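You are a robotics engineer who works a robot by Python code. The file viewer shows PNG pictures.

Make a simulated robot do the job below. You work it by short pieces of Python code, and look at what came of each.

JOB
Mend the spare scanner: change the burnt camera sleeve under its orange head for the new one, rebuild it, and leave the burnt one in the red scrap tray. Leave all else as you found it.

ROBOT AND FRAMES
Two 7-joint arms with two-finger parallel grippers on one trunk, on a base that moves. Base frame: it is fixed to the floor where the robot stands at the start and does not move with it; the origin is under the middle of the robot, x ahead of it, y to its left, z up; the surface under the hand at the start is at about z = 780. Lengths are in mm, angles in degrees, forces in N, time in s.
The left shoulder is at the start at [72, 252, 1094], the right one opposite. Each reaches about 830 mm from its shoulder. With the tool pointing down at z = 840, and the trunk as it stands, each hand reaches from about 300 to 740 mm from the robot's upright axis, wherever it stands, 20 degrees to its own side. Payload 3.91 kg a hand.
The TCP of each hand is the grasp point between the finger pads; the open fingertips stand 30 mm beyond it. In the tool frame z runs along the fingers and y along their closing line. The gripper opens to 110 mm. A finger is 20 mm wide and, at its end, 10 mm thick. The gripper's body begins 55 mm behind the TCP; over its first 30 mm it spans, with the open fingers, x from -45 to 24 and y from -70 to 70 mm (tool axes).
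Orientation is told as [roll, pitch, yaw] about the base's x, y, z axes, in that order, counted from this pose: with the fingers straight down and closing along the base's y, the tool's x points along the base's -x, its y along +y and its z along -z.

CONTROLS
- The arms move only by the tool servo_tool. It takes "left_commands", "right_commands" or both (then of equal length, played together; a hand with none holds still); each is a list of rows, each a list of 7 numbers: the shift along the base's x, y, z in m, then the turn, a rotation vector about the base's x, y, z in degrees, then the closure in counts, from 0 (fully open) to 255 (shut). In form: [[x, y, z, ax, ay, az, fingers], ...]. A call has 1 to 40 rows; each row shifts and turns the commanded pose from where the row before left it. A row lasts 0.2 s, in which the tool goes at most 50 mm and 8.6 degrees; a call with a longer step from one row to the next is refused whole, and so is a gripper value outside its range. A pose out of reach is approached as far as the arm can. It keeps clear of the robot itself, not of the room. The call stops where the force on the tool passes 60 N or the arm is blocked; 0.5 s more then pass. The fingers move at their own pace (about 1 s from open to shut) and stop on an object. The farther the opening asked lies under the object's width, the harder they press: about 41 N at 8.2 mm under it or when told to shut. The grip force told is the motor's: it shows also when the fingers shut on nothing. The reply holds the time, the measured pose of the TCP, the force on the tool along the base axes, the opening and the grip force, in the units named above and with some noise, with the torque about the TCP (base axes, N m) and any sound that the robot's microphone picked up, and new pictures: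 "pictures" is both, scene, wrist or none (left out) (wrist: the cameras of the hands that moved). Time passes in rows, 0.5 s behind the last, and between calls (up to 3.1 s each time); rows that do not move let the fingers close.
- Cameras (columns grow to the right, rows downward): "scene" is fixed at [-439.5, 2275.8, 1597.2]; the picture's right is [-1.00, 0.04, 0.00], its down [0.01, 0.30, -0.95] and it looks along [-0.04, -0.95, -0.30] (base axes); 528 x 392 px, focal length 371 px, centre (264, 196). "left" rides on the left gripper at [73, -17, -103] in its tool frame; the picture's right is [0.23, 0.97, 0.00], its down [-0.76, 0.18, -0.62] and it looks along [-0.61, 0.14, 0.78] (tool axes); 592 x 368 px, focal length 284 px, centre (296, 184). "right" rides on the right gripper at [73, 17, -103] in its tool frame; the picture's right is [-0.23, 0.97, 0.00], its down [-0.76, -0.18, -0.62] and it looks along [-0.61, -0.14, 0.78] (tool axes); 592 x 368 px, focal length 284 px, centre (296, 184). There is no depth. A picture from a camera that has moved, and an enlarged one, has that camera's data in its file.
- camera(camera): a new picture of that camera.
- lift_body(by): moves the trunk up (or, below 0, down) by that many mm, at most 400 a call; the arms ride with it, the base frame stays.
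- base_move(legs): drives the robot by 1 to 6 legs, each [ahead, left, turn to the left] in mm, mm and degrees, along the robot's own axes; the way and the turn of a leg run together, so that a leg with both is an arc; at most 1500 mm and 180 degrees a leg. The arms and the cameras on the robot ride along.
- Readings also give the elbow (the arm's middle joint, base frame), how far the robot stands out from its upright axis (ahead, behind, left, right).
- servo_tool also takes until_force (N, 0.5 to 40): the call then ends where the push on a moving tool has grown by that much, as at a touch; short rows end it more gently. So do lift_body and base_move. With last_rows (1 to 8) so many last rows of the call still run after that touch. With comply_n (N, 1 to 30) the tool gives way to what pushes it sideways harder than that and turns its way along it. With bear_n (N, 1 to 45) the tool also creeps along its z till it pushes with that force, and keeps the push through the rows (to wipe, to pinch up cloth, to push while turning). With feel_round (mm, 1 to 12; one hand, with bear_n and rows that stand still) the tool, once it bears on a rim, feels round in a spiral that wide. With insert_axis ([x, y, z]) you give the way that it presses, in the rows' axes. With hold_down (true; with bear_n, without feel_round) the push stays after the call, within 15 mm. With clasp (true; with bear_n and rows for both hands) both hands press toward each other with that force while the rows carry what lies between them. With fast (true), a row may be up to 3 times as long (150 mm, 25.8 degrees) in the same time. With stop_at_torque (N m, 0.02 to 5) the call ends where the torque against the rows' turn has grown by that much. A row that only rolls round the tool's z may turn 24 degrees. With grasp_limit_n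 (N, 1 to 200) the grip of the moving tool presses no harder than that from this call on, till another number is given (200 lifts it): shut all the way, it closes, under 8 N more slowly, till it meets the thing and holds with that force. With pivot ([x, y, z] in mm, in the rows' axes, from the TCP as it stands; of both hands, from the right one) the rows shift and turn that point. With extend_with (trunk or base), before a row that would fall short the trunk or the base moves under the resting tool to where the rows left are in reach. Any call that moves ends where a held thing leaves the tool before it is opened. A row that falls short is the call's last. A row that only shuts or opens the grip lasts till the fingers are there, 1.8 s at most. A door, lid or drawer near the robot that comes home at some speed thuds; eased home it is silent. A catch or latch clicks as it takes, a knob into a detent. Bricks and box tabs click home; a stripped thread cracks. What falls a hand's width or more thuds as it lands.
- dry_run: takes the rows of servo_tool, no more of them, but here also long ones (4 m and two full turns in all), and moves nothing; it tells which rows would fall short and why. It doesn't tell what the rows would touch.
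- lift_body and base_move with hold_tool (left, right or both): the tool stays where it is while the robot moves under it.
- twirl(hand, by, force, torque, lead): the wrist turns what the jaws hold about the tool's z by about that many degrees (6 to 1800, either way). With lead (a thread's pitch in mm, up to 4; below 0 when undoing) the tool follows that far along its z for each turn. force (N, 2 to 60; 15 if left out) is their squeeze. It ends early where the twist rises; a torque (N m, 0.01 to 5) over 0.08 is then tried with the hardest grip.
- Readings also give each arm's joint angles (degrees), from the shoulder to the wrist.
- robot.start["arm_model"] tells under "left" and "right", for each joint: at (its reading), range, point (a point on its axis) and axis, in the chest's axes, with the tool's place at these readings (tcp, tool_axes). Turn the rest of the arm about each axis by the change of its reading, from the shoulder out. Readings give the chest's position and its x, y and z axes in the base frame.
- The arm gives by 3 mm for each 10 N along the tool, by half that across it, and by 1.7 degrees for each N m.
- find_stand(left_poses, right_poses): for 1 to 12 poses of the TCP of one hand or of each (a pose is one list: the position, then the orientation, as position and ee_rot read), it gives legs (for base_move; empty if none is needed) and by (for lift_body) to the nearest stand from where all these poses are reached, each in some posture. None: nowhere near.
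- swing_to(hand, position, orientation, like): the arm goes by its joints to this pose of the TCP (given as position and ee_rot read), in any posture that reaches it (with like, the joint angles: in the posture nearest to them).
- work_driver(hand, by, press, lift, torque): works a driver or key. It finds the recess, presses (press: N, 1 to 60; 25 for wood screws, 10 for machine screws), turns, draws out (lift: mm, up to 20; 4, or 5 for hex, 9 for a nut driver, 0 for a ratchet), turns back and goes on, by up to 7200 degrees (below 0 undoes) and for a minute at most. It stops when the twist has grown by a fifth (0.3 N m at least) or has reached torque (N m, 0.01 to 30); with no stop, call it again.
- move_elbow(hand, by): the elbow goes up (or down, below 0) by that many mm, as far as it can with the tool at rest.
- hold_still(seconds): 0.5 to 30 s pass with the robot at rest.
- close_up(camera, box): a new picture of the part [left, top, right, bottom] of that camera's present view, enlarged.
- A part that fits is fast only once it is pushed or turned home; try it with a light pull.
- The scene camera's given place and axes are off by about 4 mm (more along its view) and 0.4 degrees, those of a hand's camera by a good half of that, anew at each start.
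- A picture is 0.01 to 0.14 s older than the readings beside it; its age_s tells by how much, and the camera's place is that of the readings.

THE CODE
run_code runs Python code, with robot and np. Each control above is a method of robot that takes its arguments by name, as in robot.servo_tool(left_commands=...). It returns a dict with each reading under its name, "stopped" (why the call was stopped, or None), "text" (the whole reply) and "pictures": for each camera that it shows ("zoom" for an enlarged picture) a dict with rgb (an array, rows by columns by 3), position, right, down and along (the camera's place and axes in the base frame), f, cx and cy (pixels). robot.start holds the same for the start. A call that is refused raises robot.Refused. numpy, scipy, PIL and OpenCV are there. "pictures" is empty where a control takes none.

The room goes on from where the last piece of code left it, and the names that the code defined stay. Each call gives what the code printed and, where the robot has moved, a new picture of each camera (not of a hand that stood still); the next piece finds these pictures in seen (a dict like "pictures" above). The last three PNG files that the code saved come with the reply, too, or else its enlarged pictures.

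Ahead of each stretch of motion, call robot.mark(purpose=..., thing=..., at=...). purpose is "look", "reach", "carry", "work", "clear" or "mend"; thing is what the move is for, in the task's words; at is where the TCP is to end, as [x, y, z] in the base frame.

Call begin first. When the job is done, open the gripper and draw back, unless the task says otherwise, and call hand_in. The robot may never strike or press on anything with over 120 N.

Request:
begin()

```text
The code runs in /workdir/runs/start0.
time_s: 0.0
left_position: [509.3, 196.9, 1122.7]
left_ee_rot: [0.0, 0.0, 0.1]
left_force: [-0.1, 0.4, 0.7]
left_moment: [0.02, -0.02, 0.0]
left_opening: 109.9
left_finger_force: 0.1
left_joint angles: [134.8, 35.5, -72.7, 90.9, 103.6, -115.2, 60.3]
left_elbow: [347.0, 421.6, 1176.8]
right_position: [403.9, -153.6, 1168.0]
right_ee_rot: [-0.1, 0.0, -0.1]
right_force: [0.1, 0.1, 0.0]
right_moment: [0.05, 0.02, -0.02]
right_opening: 110.1
right_finger_force: 0.0
right_joint angles: [142.6, 34.8, -69.4, 105.6, -60.7, 115.2, -98.9]
right_elbow: [334.7, -420.8, 1215.6]
trunk travel left (down, up): [-358.0, 156.0]
robot x, y, heading: [0.2, -1.0, -0.1]
stands out: [560.0, 304.0, 498.0, 491.0]
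chest position: [54.7, 0.5, 1104.6]
chest axes: [[0.8642, 0.0, -0.5031], [0.0, 1.0, 0.0], [0.5031, 0.0, 0.8642]]
at 0 s; pictures: scene, right, left
```

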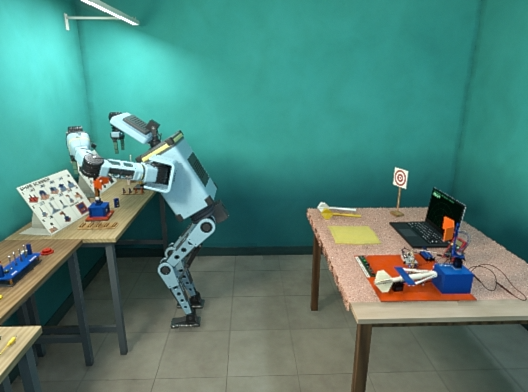

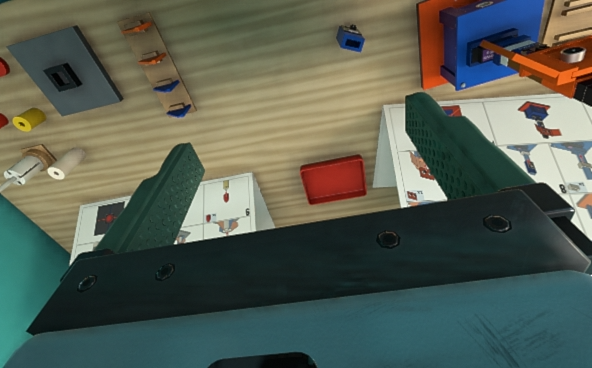

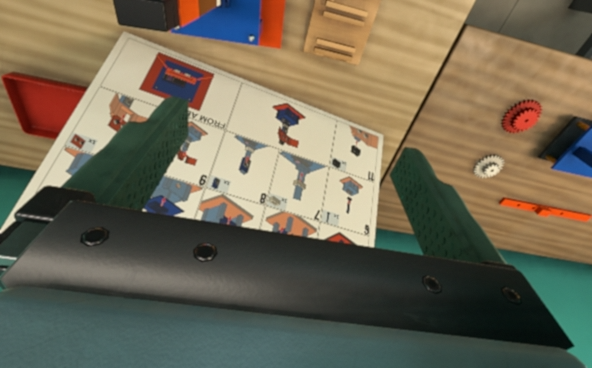

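```python
from PIL import Image
import os
print(robot.start.keys())
for k,v in robot.start['pictures'].items():
    print(k,{a:b for a,b in v.items() if a!='rgb'})
print(robot.start['arm_model'])
def save(p,name,s=1):
    im=Image.fromarray(np.asarray(p['rgb']).astype(np.uint8))
    if s!=1: im=im.resize((int(im.width*s),int(im.height*s)),Image.LANCZOS)
    im.save(name)
def cu(cam,box,name,s=1):
    r=robot.close_up(camera=cam,box=box)
    p=r['pictures']['zoom']
    save(p,name,s)
    return p
p=cu('scene',[10,150,160,260],'a.png')
print(p['rgb'].shape,{a:b for a,b in p.items() if a!='rgb'})
p=cu('scene',[70,165,140,235],'b.png')
p=cu('scene',[10,165,100,240],'c.png')
```

```text
dict_keys(['stopped', 'text', 'time_s', 'left_position', 'left_ee_rot', 'left_force', 'left_moment', 'left_opening', 'left_finger_force', 'left_joint angles', 'left_elbow', 'right_position', 'right_ee_rot', 'right_force', 'right_moment', 'right_opening', 'right_finger_force', 'right_joint angles', 'right_elbow', 'trunk travel left (down, up)', 'robot x, y, heading', 'stands out', 'chest position', 'chest axes', 'pictures', 'arm_model'])
scene {'position': array([-439.5, 2275.8, 1597.2]), 'right': array([-0.9992,  0.0409,  0.    ]), 'down': array([ 0.0124,  0.3036, -0.9527]), 'along': array([-0.039 , -0.9519, -0.3038]), 'f': 370.9, 'cx': 264.0, 'cy': 196.0, 'age_s': 0.099}
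right {'position': array([ 330.5, -135.6, 1269.7]), 'right': array([ 2.282e-01,  9.736e-01, -3.000e-04]), 'down': array([ 0.761 , -0.1782,  0.6239]), 'along': array([ 0.6074, -0.1426, -0.7815]), 'f': 284.5, 'cx': 296.0, 'cy': 184.0, 'age_s': 0.037}
left {'position': array([ 436.3,  180.6, 1223.7]), 'right': array([-2.270e-01,  9.739e-01, -7.000e-04]), 'down': array([0.7611, 0.1779, 0.6238]), 'along': array([ 0.6076,  0.1411, -0.7816]), 'f': 284.5, 'cx': 296.0, 'cy': 184.0, 'age_s': 0.036}
{'left': {'at': [134.84, 35.46, -72.66, 90.86, 103.56, -115.17, 60.28], 'range': [[-66.0, 170.0], [-23.0, 147.0], [-147.0, 147.0], [2.0, 144.0], [-164.0, 164.0], [-115.0, 115.0], [-172.0, 172.0]], 'point': [[20.0, 182.0, 0.0], [20.0, 252.0, 0.0], [77.7, 309.9, 57.3], [217.7, 421.7, 209.2], [252.2, 361.5, 285.0], [288.5, 197.3, 408.9], [316.2, 197.3, 361.4]], 'axis': [[0.0, -1.0, 0.0], [-0.7051, 0.0, 0.7091], [-0.5776, -0.5801, -0.5743], [0.7957, -0.2428, -0.5549], [-0.1738, 0.7861, -0.5932], [-0.7506, -0.4957, -0.4369], [-0.503, 0.0, 0.8643]], 'slides': [False, False, False, False, False, False, False], 'tcp': [384.1, 197.3, 244.7], 'tool_axes': [[-0.8643, 0.0, -0.503], [0.0, 1.0, 0.0], [0.503, 0.0, -0.8643]]}, 'right': {'at': [142.61, 34.76, -69.38, 105.59, -60.67, 115.16, -98.94], 'range': [[-66.0, 170.0], [-23.0, 147.0], [-147.0, 147.0], [2.0, 144.0], [-164.0, 164.0], [-115.0, 115.0], [-172.0, 172.0]], 'point': [[20.0, -182.0, 0.0], [20.0, -252.0, 0.0], [69.8, -308.9, 65.2], [187.3, -418.7, 236.4], [193.1, -341.1, 303.5], [174.0, -154.4, 395.2], [201.7, -154.4, 347.7]], 'axis': [[0.0, -1.0, 0.0], [0.7945, 0.0, -0.6072], [0.4989, -0.5701, 0.6528], [-0.8656, -0.2893, 0.4088], [-0.0915, 0.8938, 0.439], [-0.8532, 0.1569, -0.4974], [0.5036, 0.0001, -0.8639]], 'slides': [False, False, False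, False, False, False, False], 'tcp': [269.7, -154.3, 231.1], 'tool_axes': [[-0.8639, 0.0015, -0.5036], [0.0012, 1.0, 0.0009], [0.5036, 0.0001, -0.8639]]}}
(392, 528, 3) {'position': array([-439.5, 2275.8, 1597.2]), 'right': array([-0.9992,  0.0409,  0.    ]), 'down': array([ 0.0124,  0.3036, -0.9527]), 'along': array([-0.039 , -0.9519, -0.3038]), 'f': 1305.6, 'cx': 894.1, 'cy': 164.3, 'age_s': 0.099}
at 0 s; pictures: a.png, b.png, c.png
```

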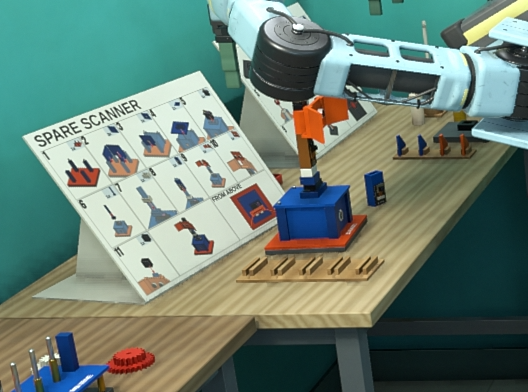

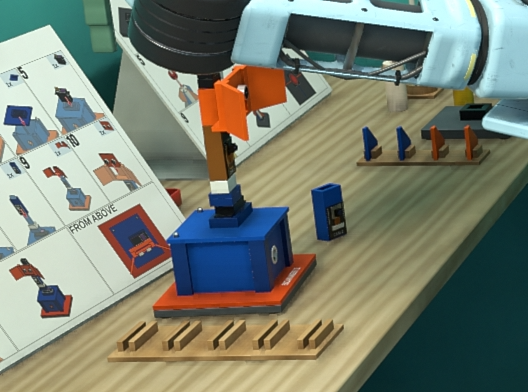

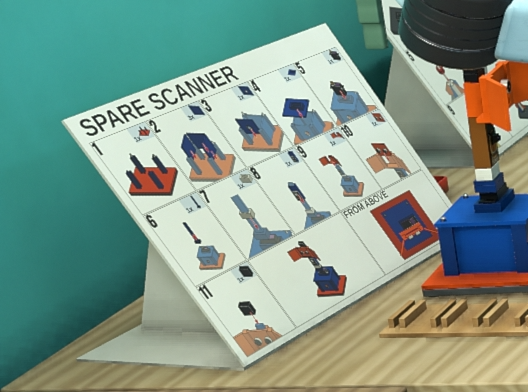

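```python
def cur(cam,box,name,s=1.5,rot=True):
    r=robot.close_up(camera=cam,box=box)
    p=r['pictures']['zoom']
    im=Image.fromarray(np.asarray(p['rgb']).astype(np.uint8))
    im=im.resize((int(im.width*s),int(im.height*s)),Image.LANCZOS)
    if rot: im=im.rotate(180)
    im.save(name)
    return p
cur('left',[250,90,400,200],'a.png')
cur('left',[180,130,330,240],'b.png')
cur('left',[100,30,260,140],'c.png')
```

```text
at 0 s; pictures: a.png, b.png, c.png
```

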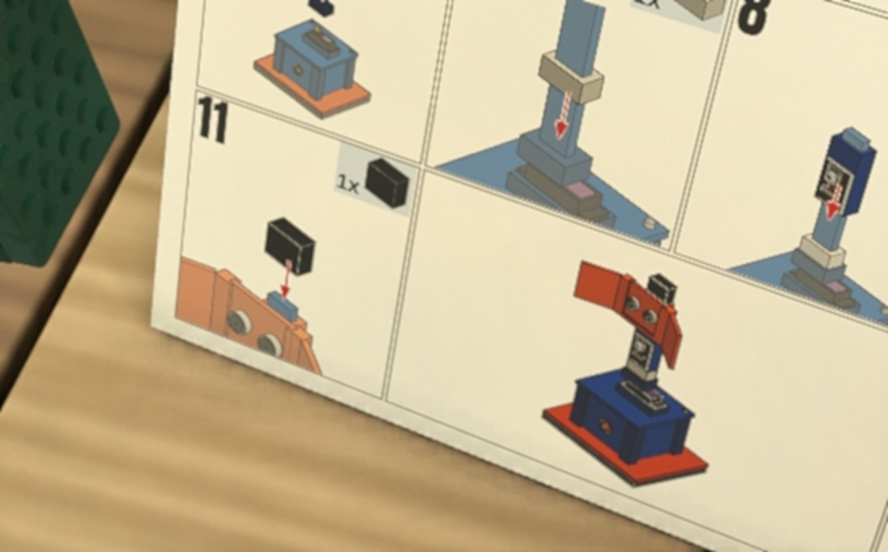

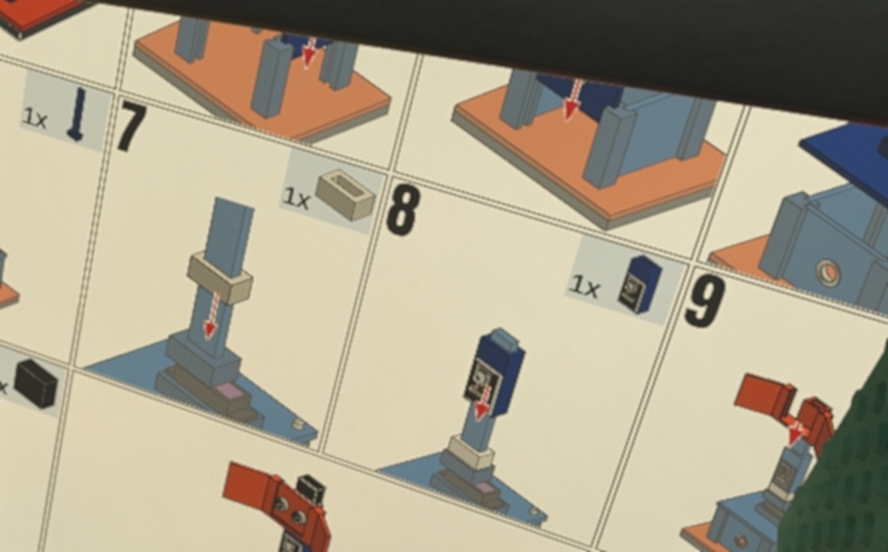

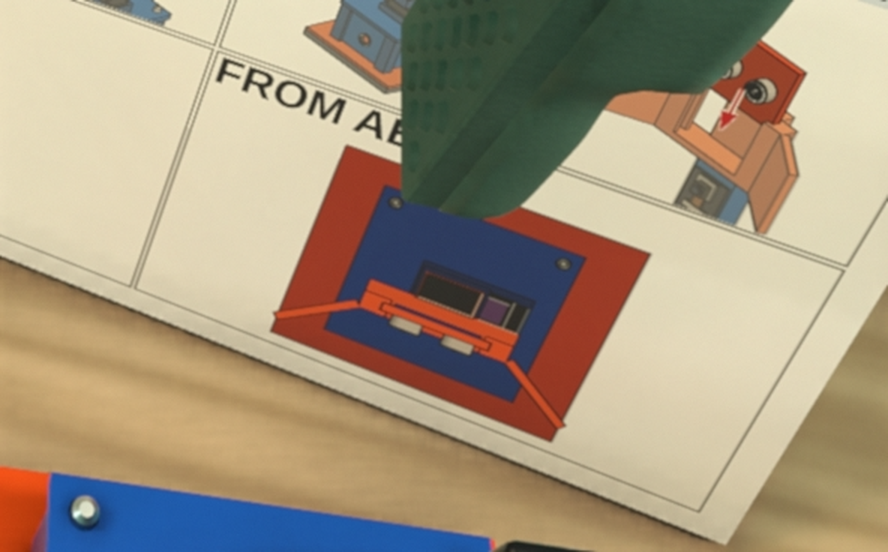

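```python
cur('right',[410,0,592,113],'a.png',rot=False)
cur('right',[310,10,400,66],'b.png',rot=False)
cur('left',[100,0,300,100],'c.png',rot=False)
```

```text
at 0 s; pictures: a.png, b.png, c.png
```

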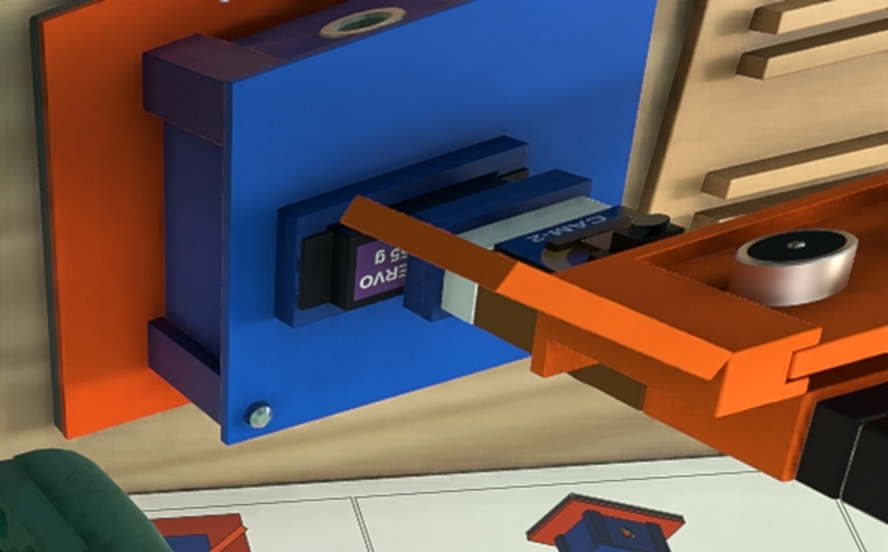

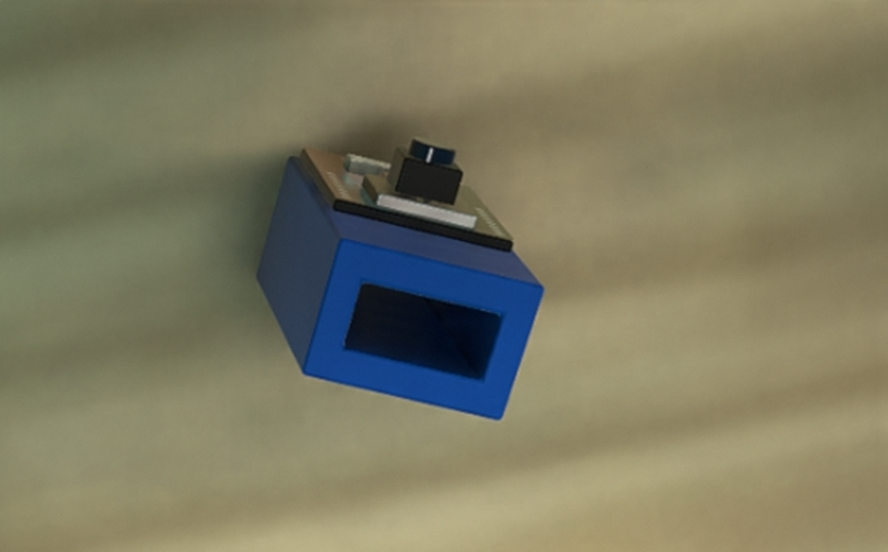

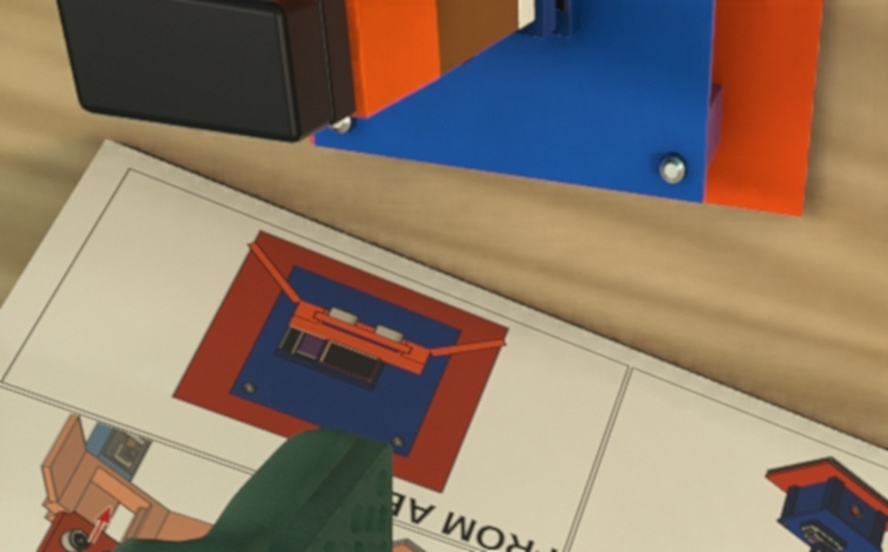

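```python
cur('scene',[80,168,125,225],'a.png',s=2,rot=False)
cur('scene',[55,180,90,210],'b.png',s=2,rot=False)
cur('scene',[78,195,128,232],'c.png',s=2,rot=False)
```

```text
at 0 s; pictures: a.png, b.png, c.png
```

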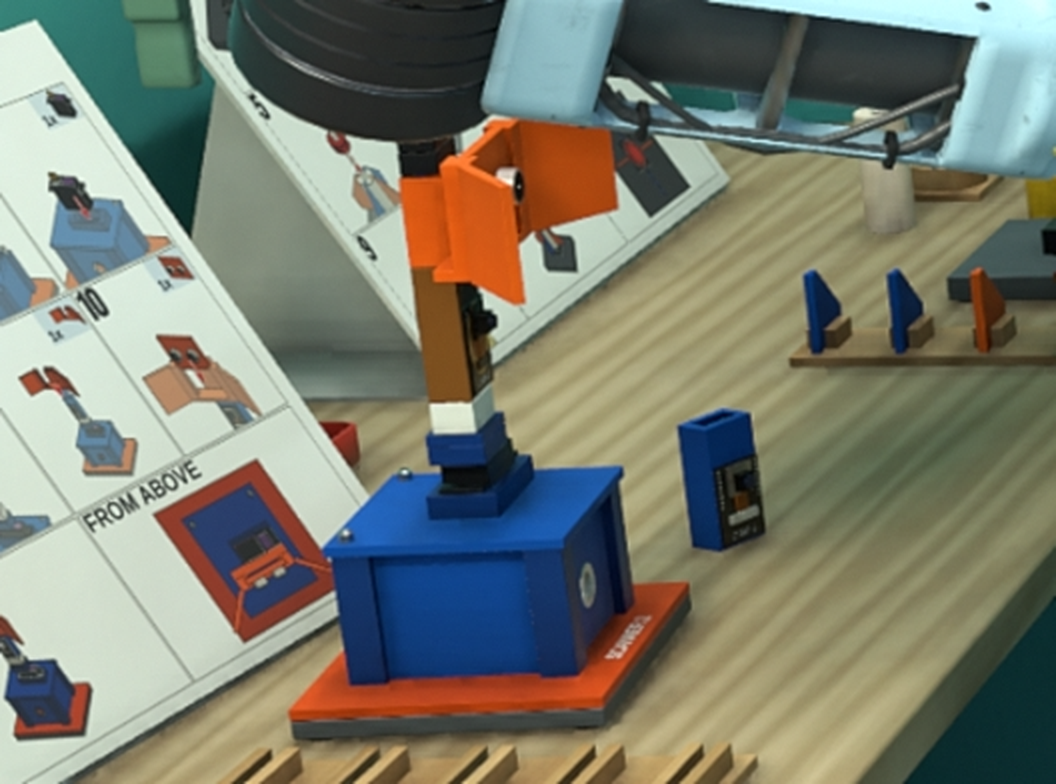

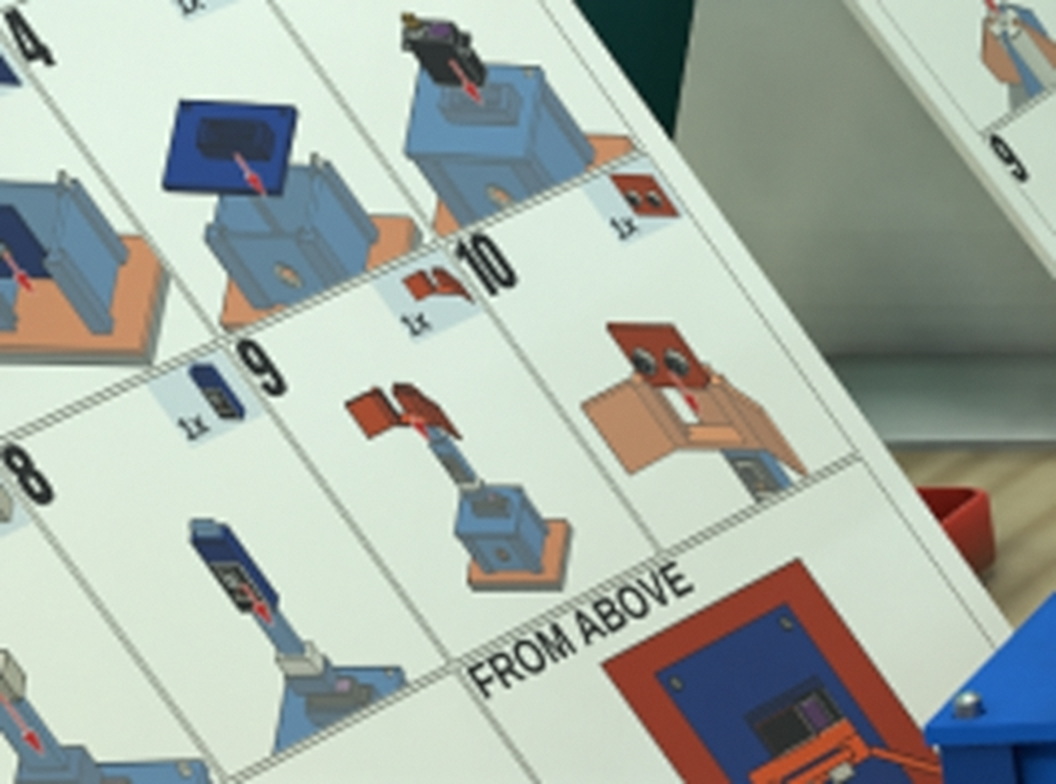

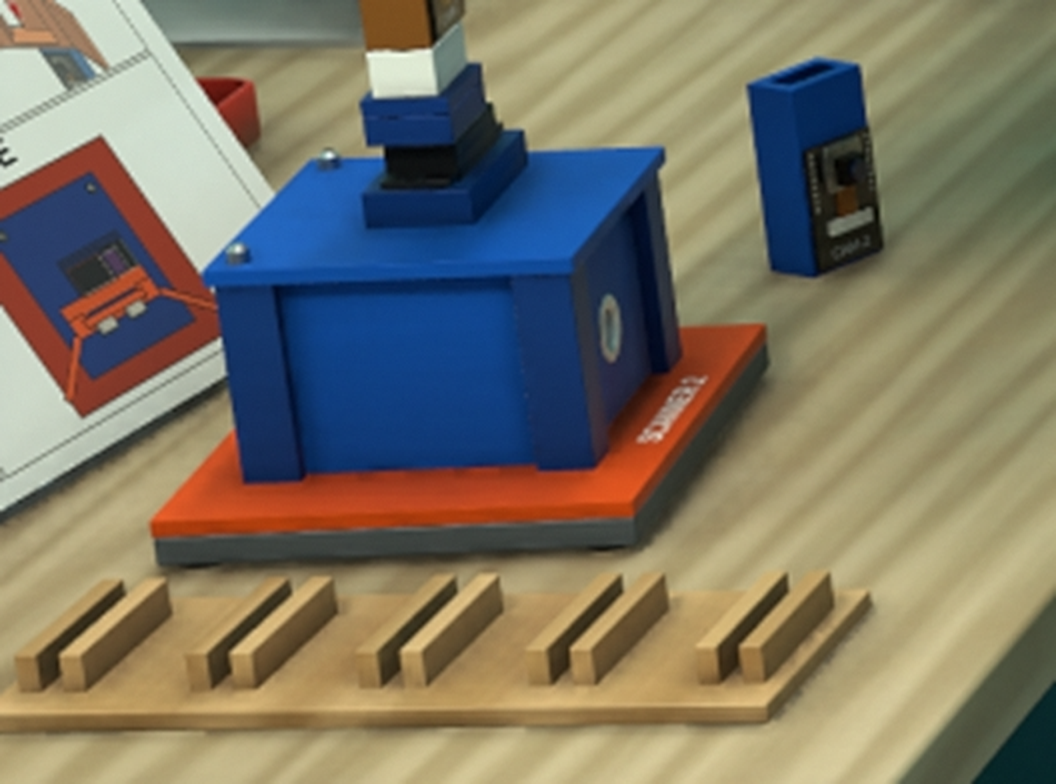

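```python
cur('left',[255,95,325,150],'a.png',s=2)
cur('left',[160,110,230,175],'b.png',s=2)
cur('left',[135,45,225,115],'c.png',s=2)
```

```text
at 0 s; pictures: a.png, b.png, c.png
```

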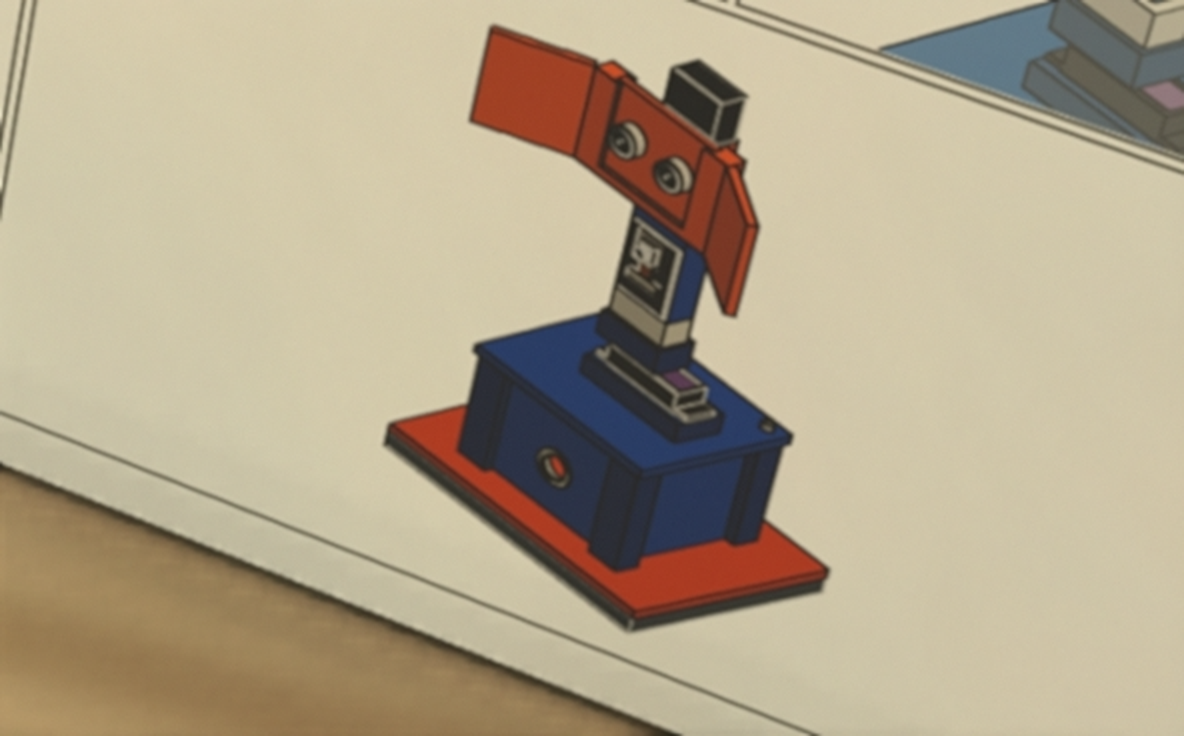

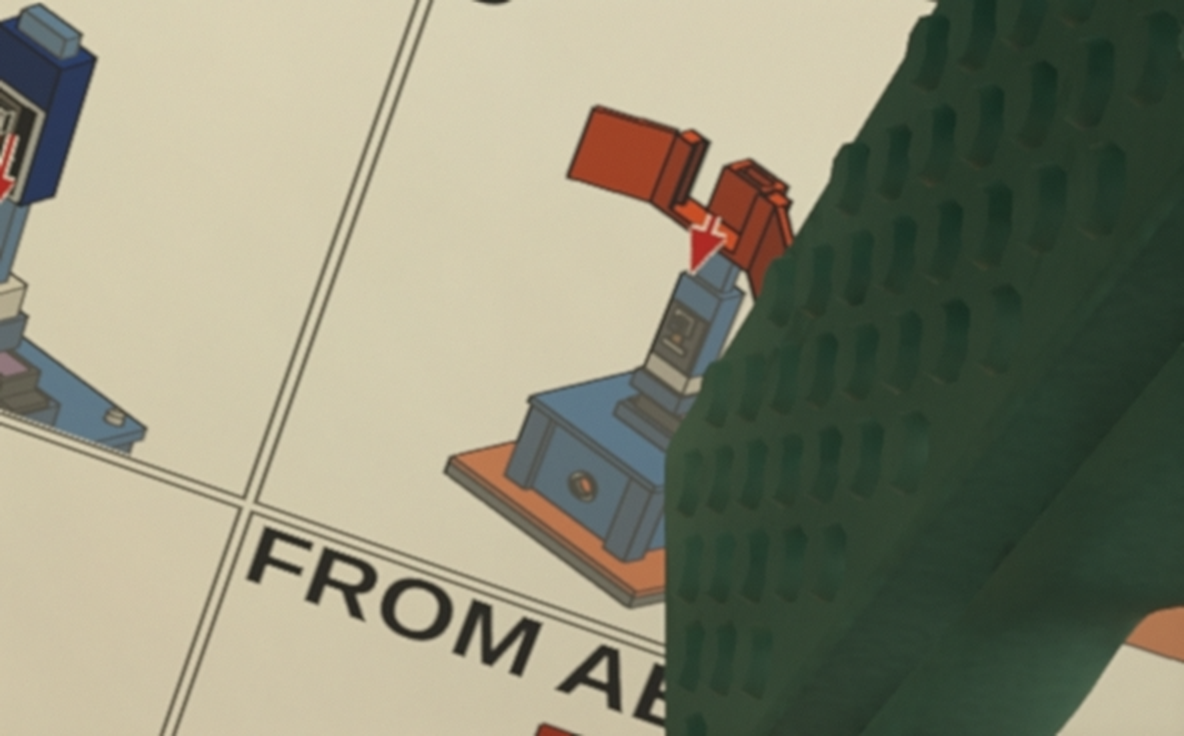

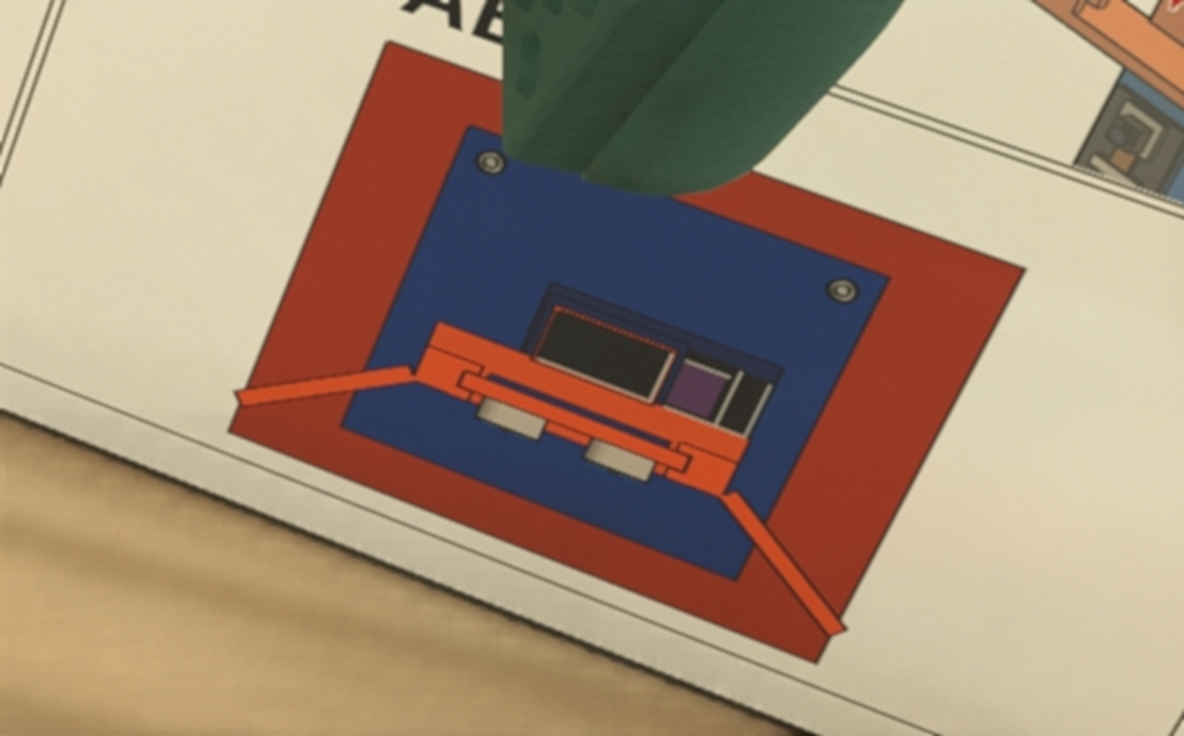

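```python
cur('left',[55,80,165,165],'a.png',s=2)
cur('right',[492,20,592,110],'b.png',s=2,rot=False)
cur('right',[490,90,592,200],'c.png',s=2)
```

```text
at 0 s; pictures: a.png, b.png, c.png
```

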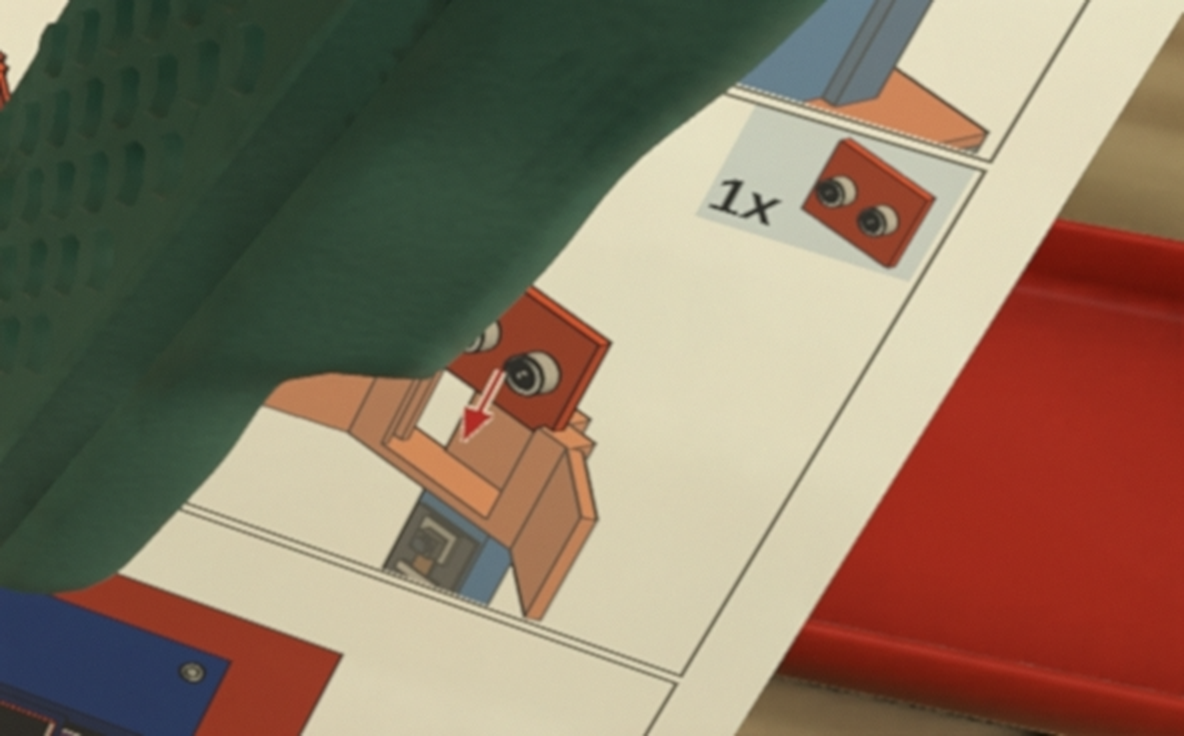

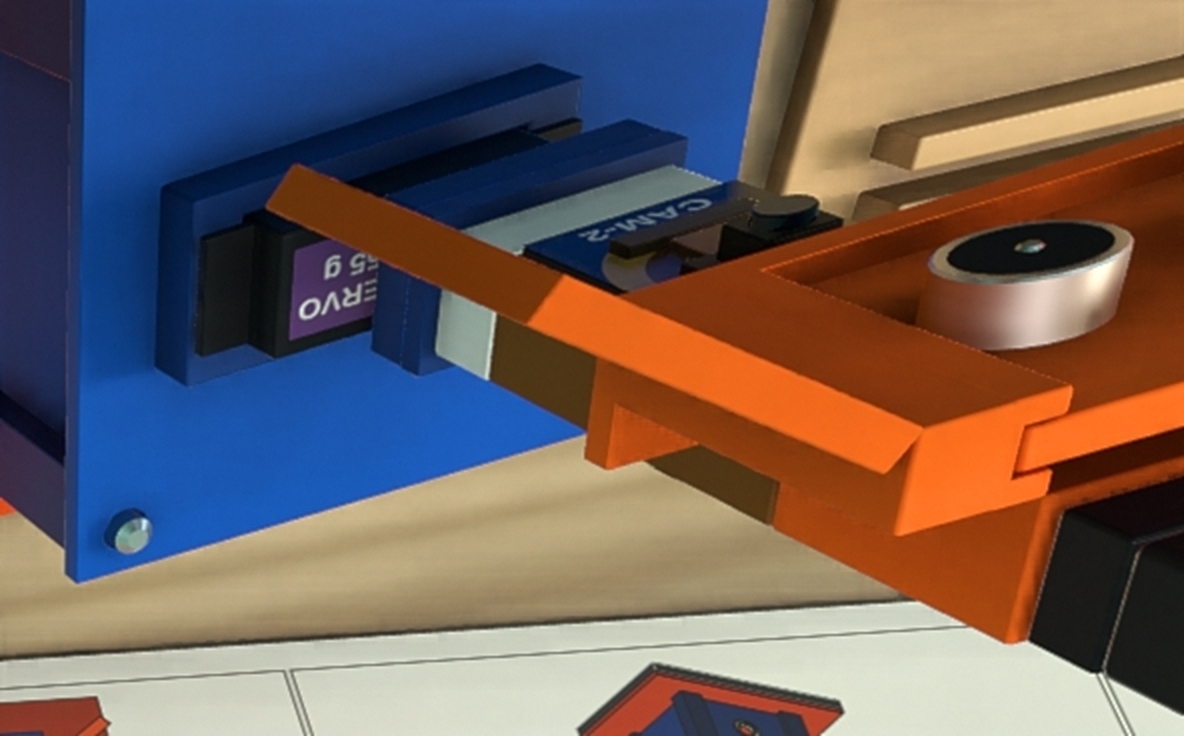

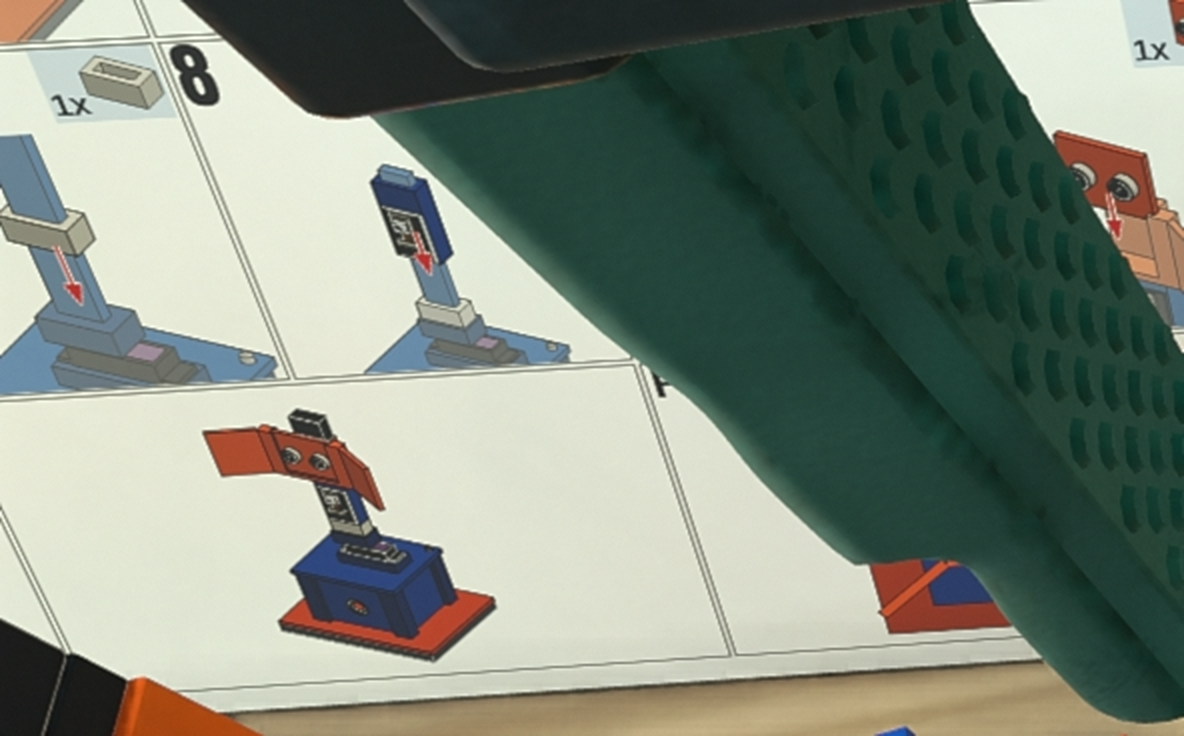

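```python
from scipy.spatial.transform import Rotation as Rot
from PIL import ImageDraw
P={}
def keep(p,name,s=2):
    q=dict(p); q['s']=s; P[name]=q
    im=Image.fromarray(np.asarray(p['rgb']).astype(np.uint8))
    im=im.resize((int(im.width*s),int(im.height*s)),Image.LANCZOS)
    im.save(name+'.png'); return q
def Z(cam,box,name,s=2):
    r=robot.close_up(camera=cam,box=[int(round(b)) for b in box])
    return keep(r['pictures']['zoom'],name,s)
def C(cam,name,s=2):
    r=robot.camera(camera=cam)
    return keep(r['pictures'][cam],name,s)
def ray(name,u,v):
    p=P[name]; s=p['s']
    d=np.array(p['along'])+np.array(p['right'])*(u/s-p['cx'])/p['f']+np.array(p['down'])*(v/s-p['cy'])/p['f']
    return np.array(p['position'],float),d/np.linalg.norm(d)
def onz(name,u,v,z):
    o,d=ray(name,u,v); return o+d*(z-o[2])/d[2]
def tri(*obs):
    A=np.zeros((3,3));b=np.zeros(3);R=[]
    for n,u,v in obs:
        o,d=ray(n,u,v);M=np.eye(3)-np.outer(d,d);A+=M;b+=M@o;R.append((o,M))
    x=np.linalg.solve(A,b)
    return x.round(1),[round(float(np.linalg.norm(M@(x-o))),1) for o,M in R]
def proj(name,X):
    p=P[name] if isinstance(name,str) else name
    s=p.get('s',1); d=np.array(X,float)-p['position']; z=d@p['along']
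    return np.array([(p['cx']+p['f']*(d@p['right'])/z)*s,(p['cy']+p['f']*(d@p['down'])/z)*s])
np.set_printoptions(precision=2,suppress=True)
Z('right',[410,0,592,113],'r0')
Z('left',[105,0,295,118],'l0')
Z('scene',[80,168,125,225],'s0')
```

```text
at 0 s; pictures: r0.png, l0.png, s0.png
```

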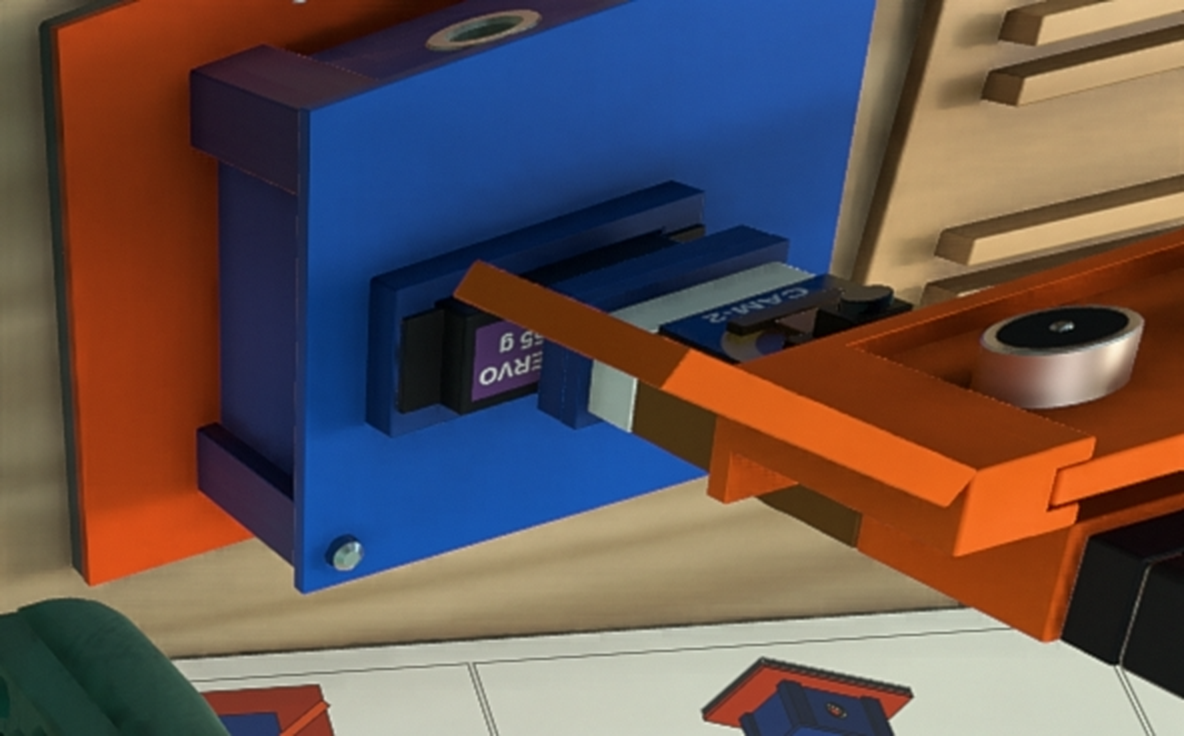

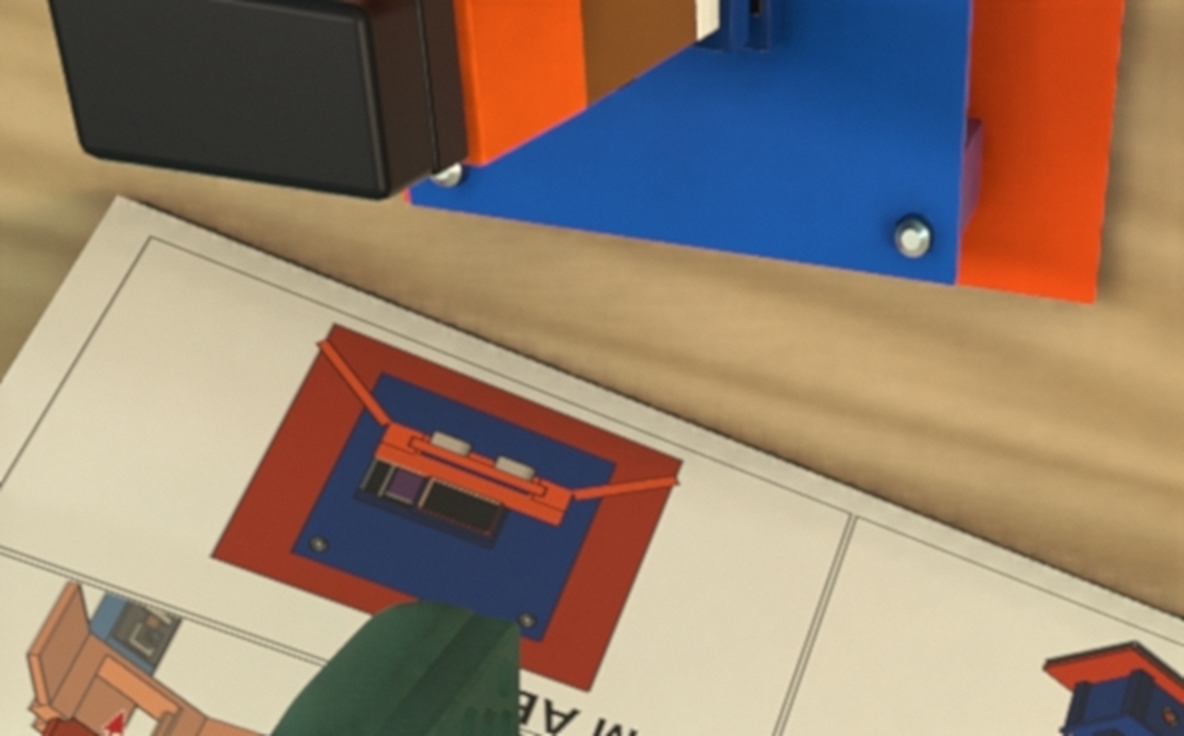

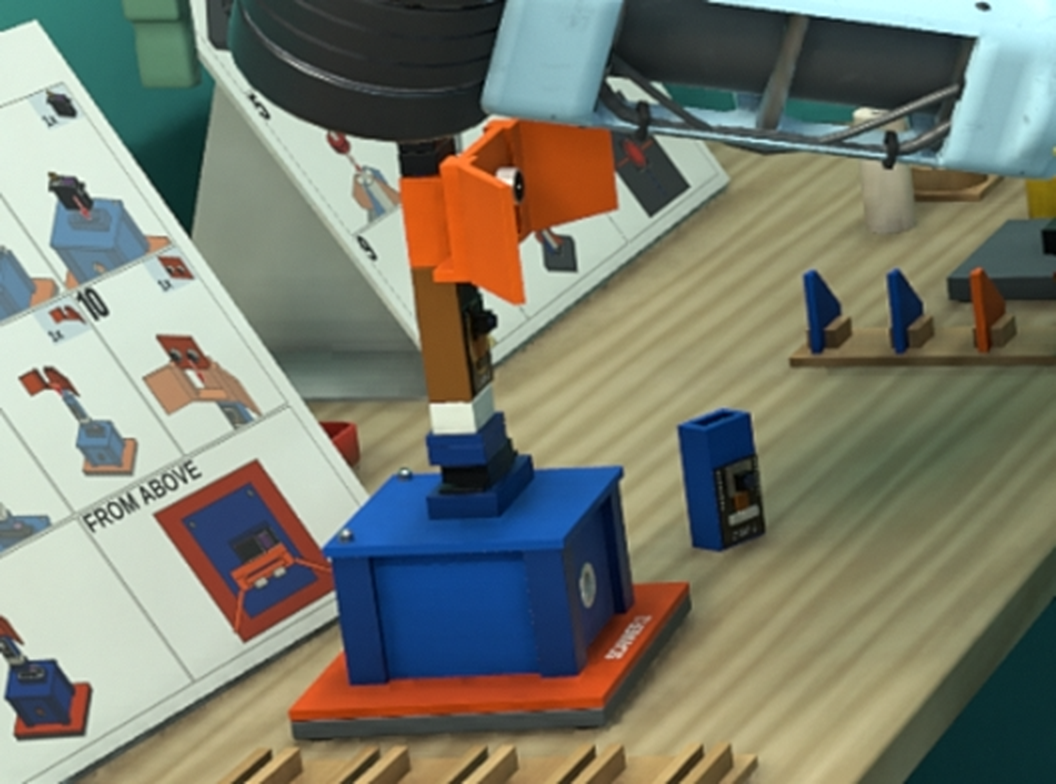

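```python
print('screw R',tri(('r0',347,555),('l0',445,174)),tri(('r0',347,555),('l0',445,174),('s0',404,470)))
print('screw L',tri(('l0',912,239),('s0',346,533)))
print('lid back R',tri(('r0',303,592),('l0',410,204)))
print('lid back L',tri(('l0',955,285),('s0',323,548)))
print('lid front R',tri(('r0',311,110),('s0',622,467)))
print('base back L',tri(('l0',1094,302),('s0',290,714)))
for n,pt in dict(backR=('r0',303,592),frontR=('r0',311,110),backL=('l0',955,285),backR2=('l0',410,204),edgeL=('l0',972,0),edgeLr=('r0',873,0),edgeLr2=('r0',832,270),front=('r0',630,0)).items():
    print(n,onz(*pt,860))
print('cap')
for z in (1010,1020,1030,1040):
    print(z,onz('l0',85,155,z),onz('l0',385,198,z),onz('l0',365,10,z),onz('r0',1150,565,z-15))
Z('right',[310,10,400,66],'r1')
Z('right',[280,135,400,215],'r2')
Z('scene',[105,192,129,212],'s1')
```

```text
screw R (array([526.1,  64.1, 864.2]), [1.5, 1.5]) (array([525.3,  63.7, 865. ]), [1.0, 2.1, 1.2])
screw L (array([517.9, 146.6, 864.1]), [1.3, 1.3])
lid back R (array([533.5,  56.8, 861.8]), [1.2, 1.2])
lid back L (array([524.7, 155.2, 860.3]), [1.3, 1.3])
lid front R (array([433.8,  48.3, 860.1]), [0.3, 0.3])
base back L (array([537.5, 181.5, 794. ]), [1.3, 1.3])
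backR [533.12  57.76 860.  ]
frontR [434.07  48.45 860.  ]
backL [526.1 155.6 860. ]
backR2 [535.26  55.74 860.  ]
edgeL [480.28 151.8  860.  ]
edgeLr [439.14 148.53 860.  ]
edgeLr2 [487.85 154.36 860.  ]
front [428.79 104.36 860.  ]
cap
1010 [ 497.46   73.65 1010.  ] [ 494.46  104.62 1010.  ] [ 477.06  103.48 1010.  ] [490.86 116.59 995.  ]
1020 [ 494.59   78.66 1020.  ] [ 491.73  108.18 1020.  ] [ 475.15  107.09 1020.  ] [ 485.02  107.4  1005.  ]
1030 [ 491.73   83.66 1030.  ] [ 489.01  111.73 1030.  ] [ 473.25  110.7  1030.  ] [ 479.19   98.22 1015.  ]
1040 [ 488.87   88.67 1040.  ] [ 486.29  115.29 1040.  ] [ 471.34  114.3  1040.  ] [ 473.35   89.04 1025.  ]
at 0 s; pictures: r1.png, r2.png, s1.png
```

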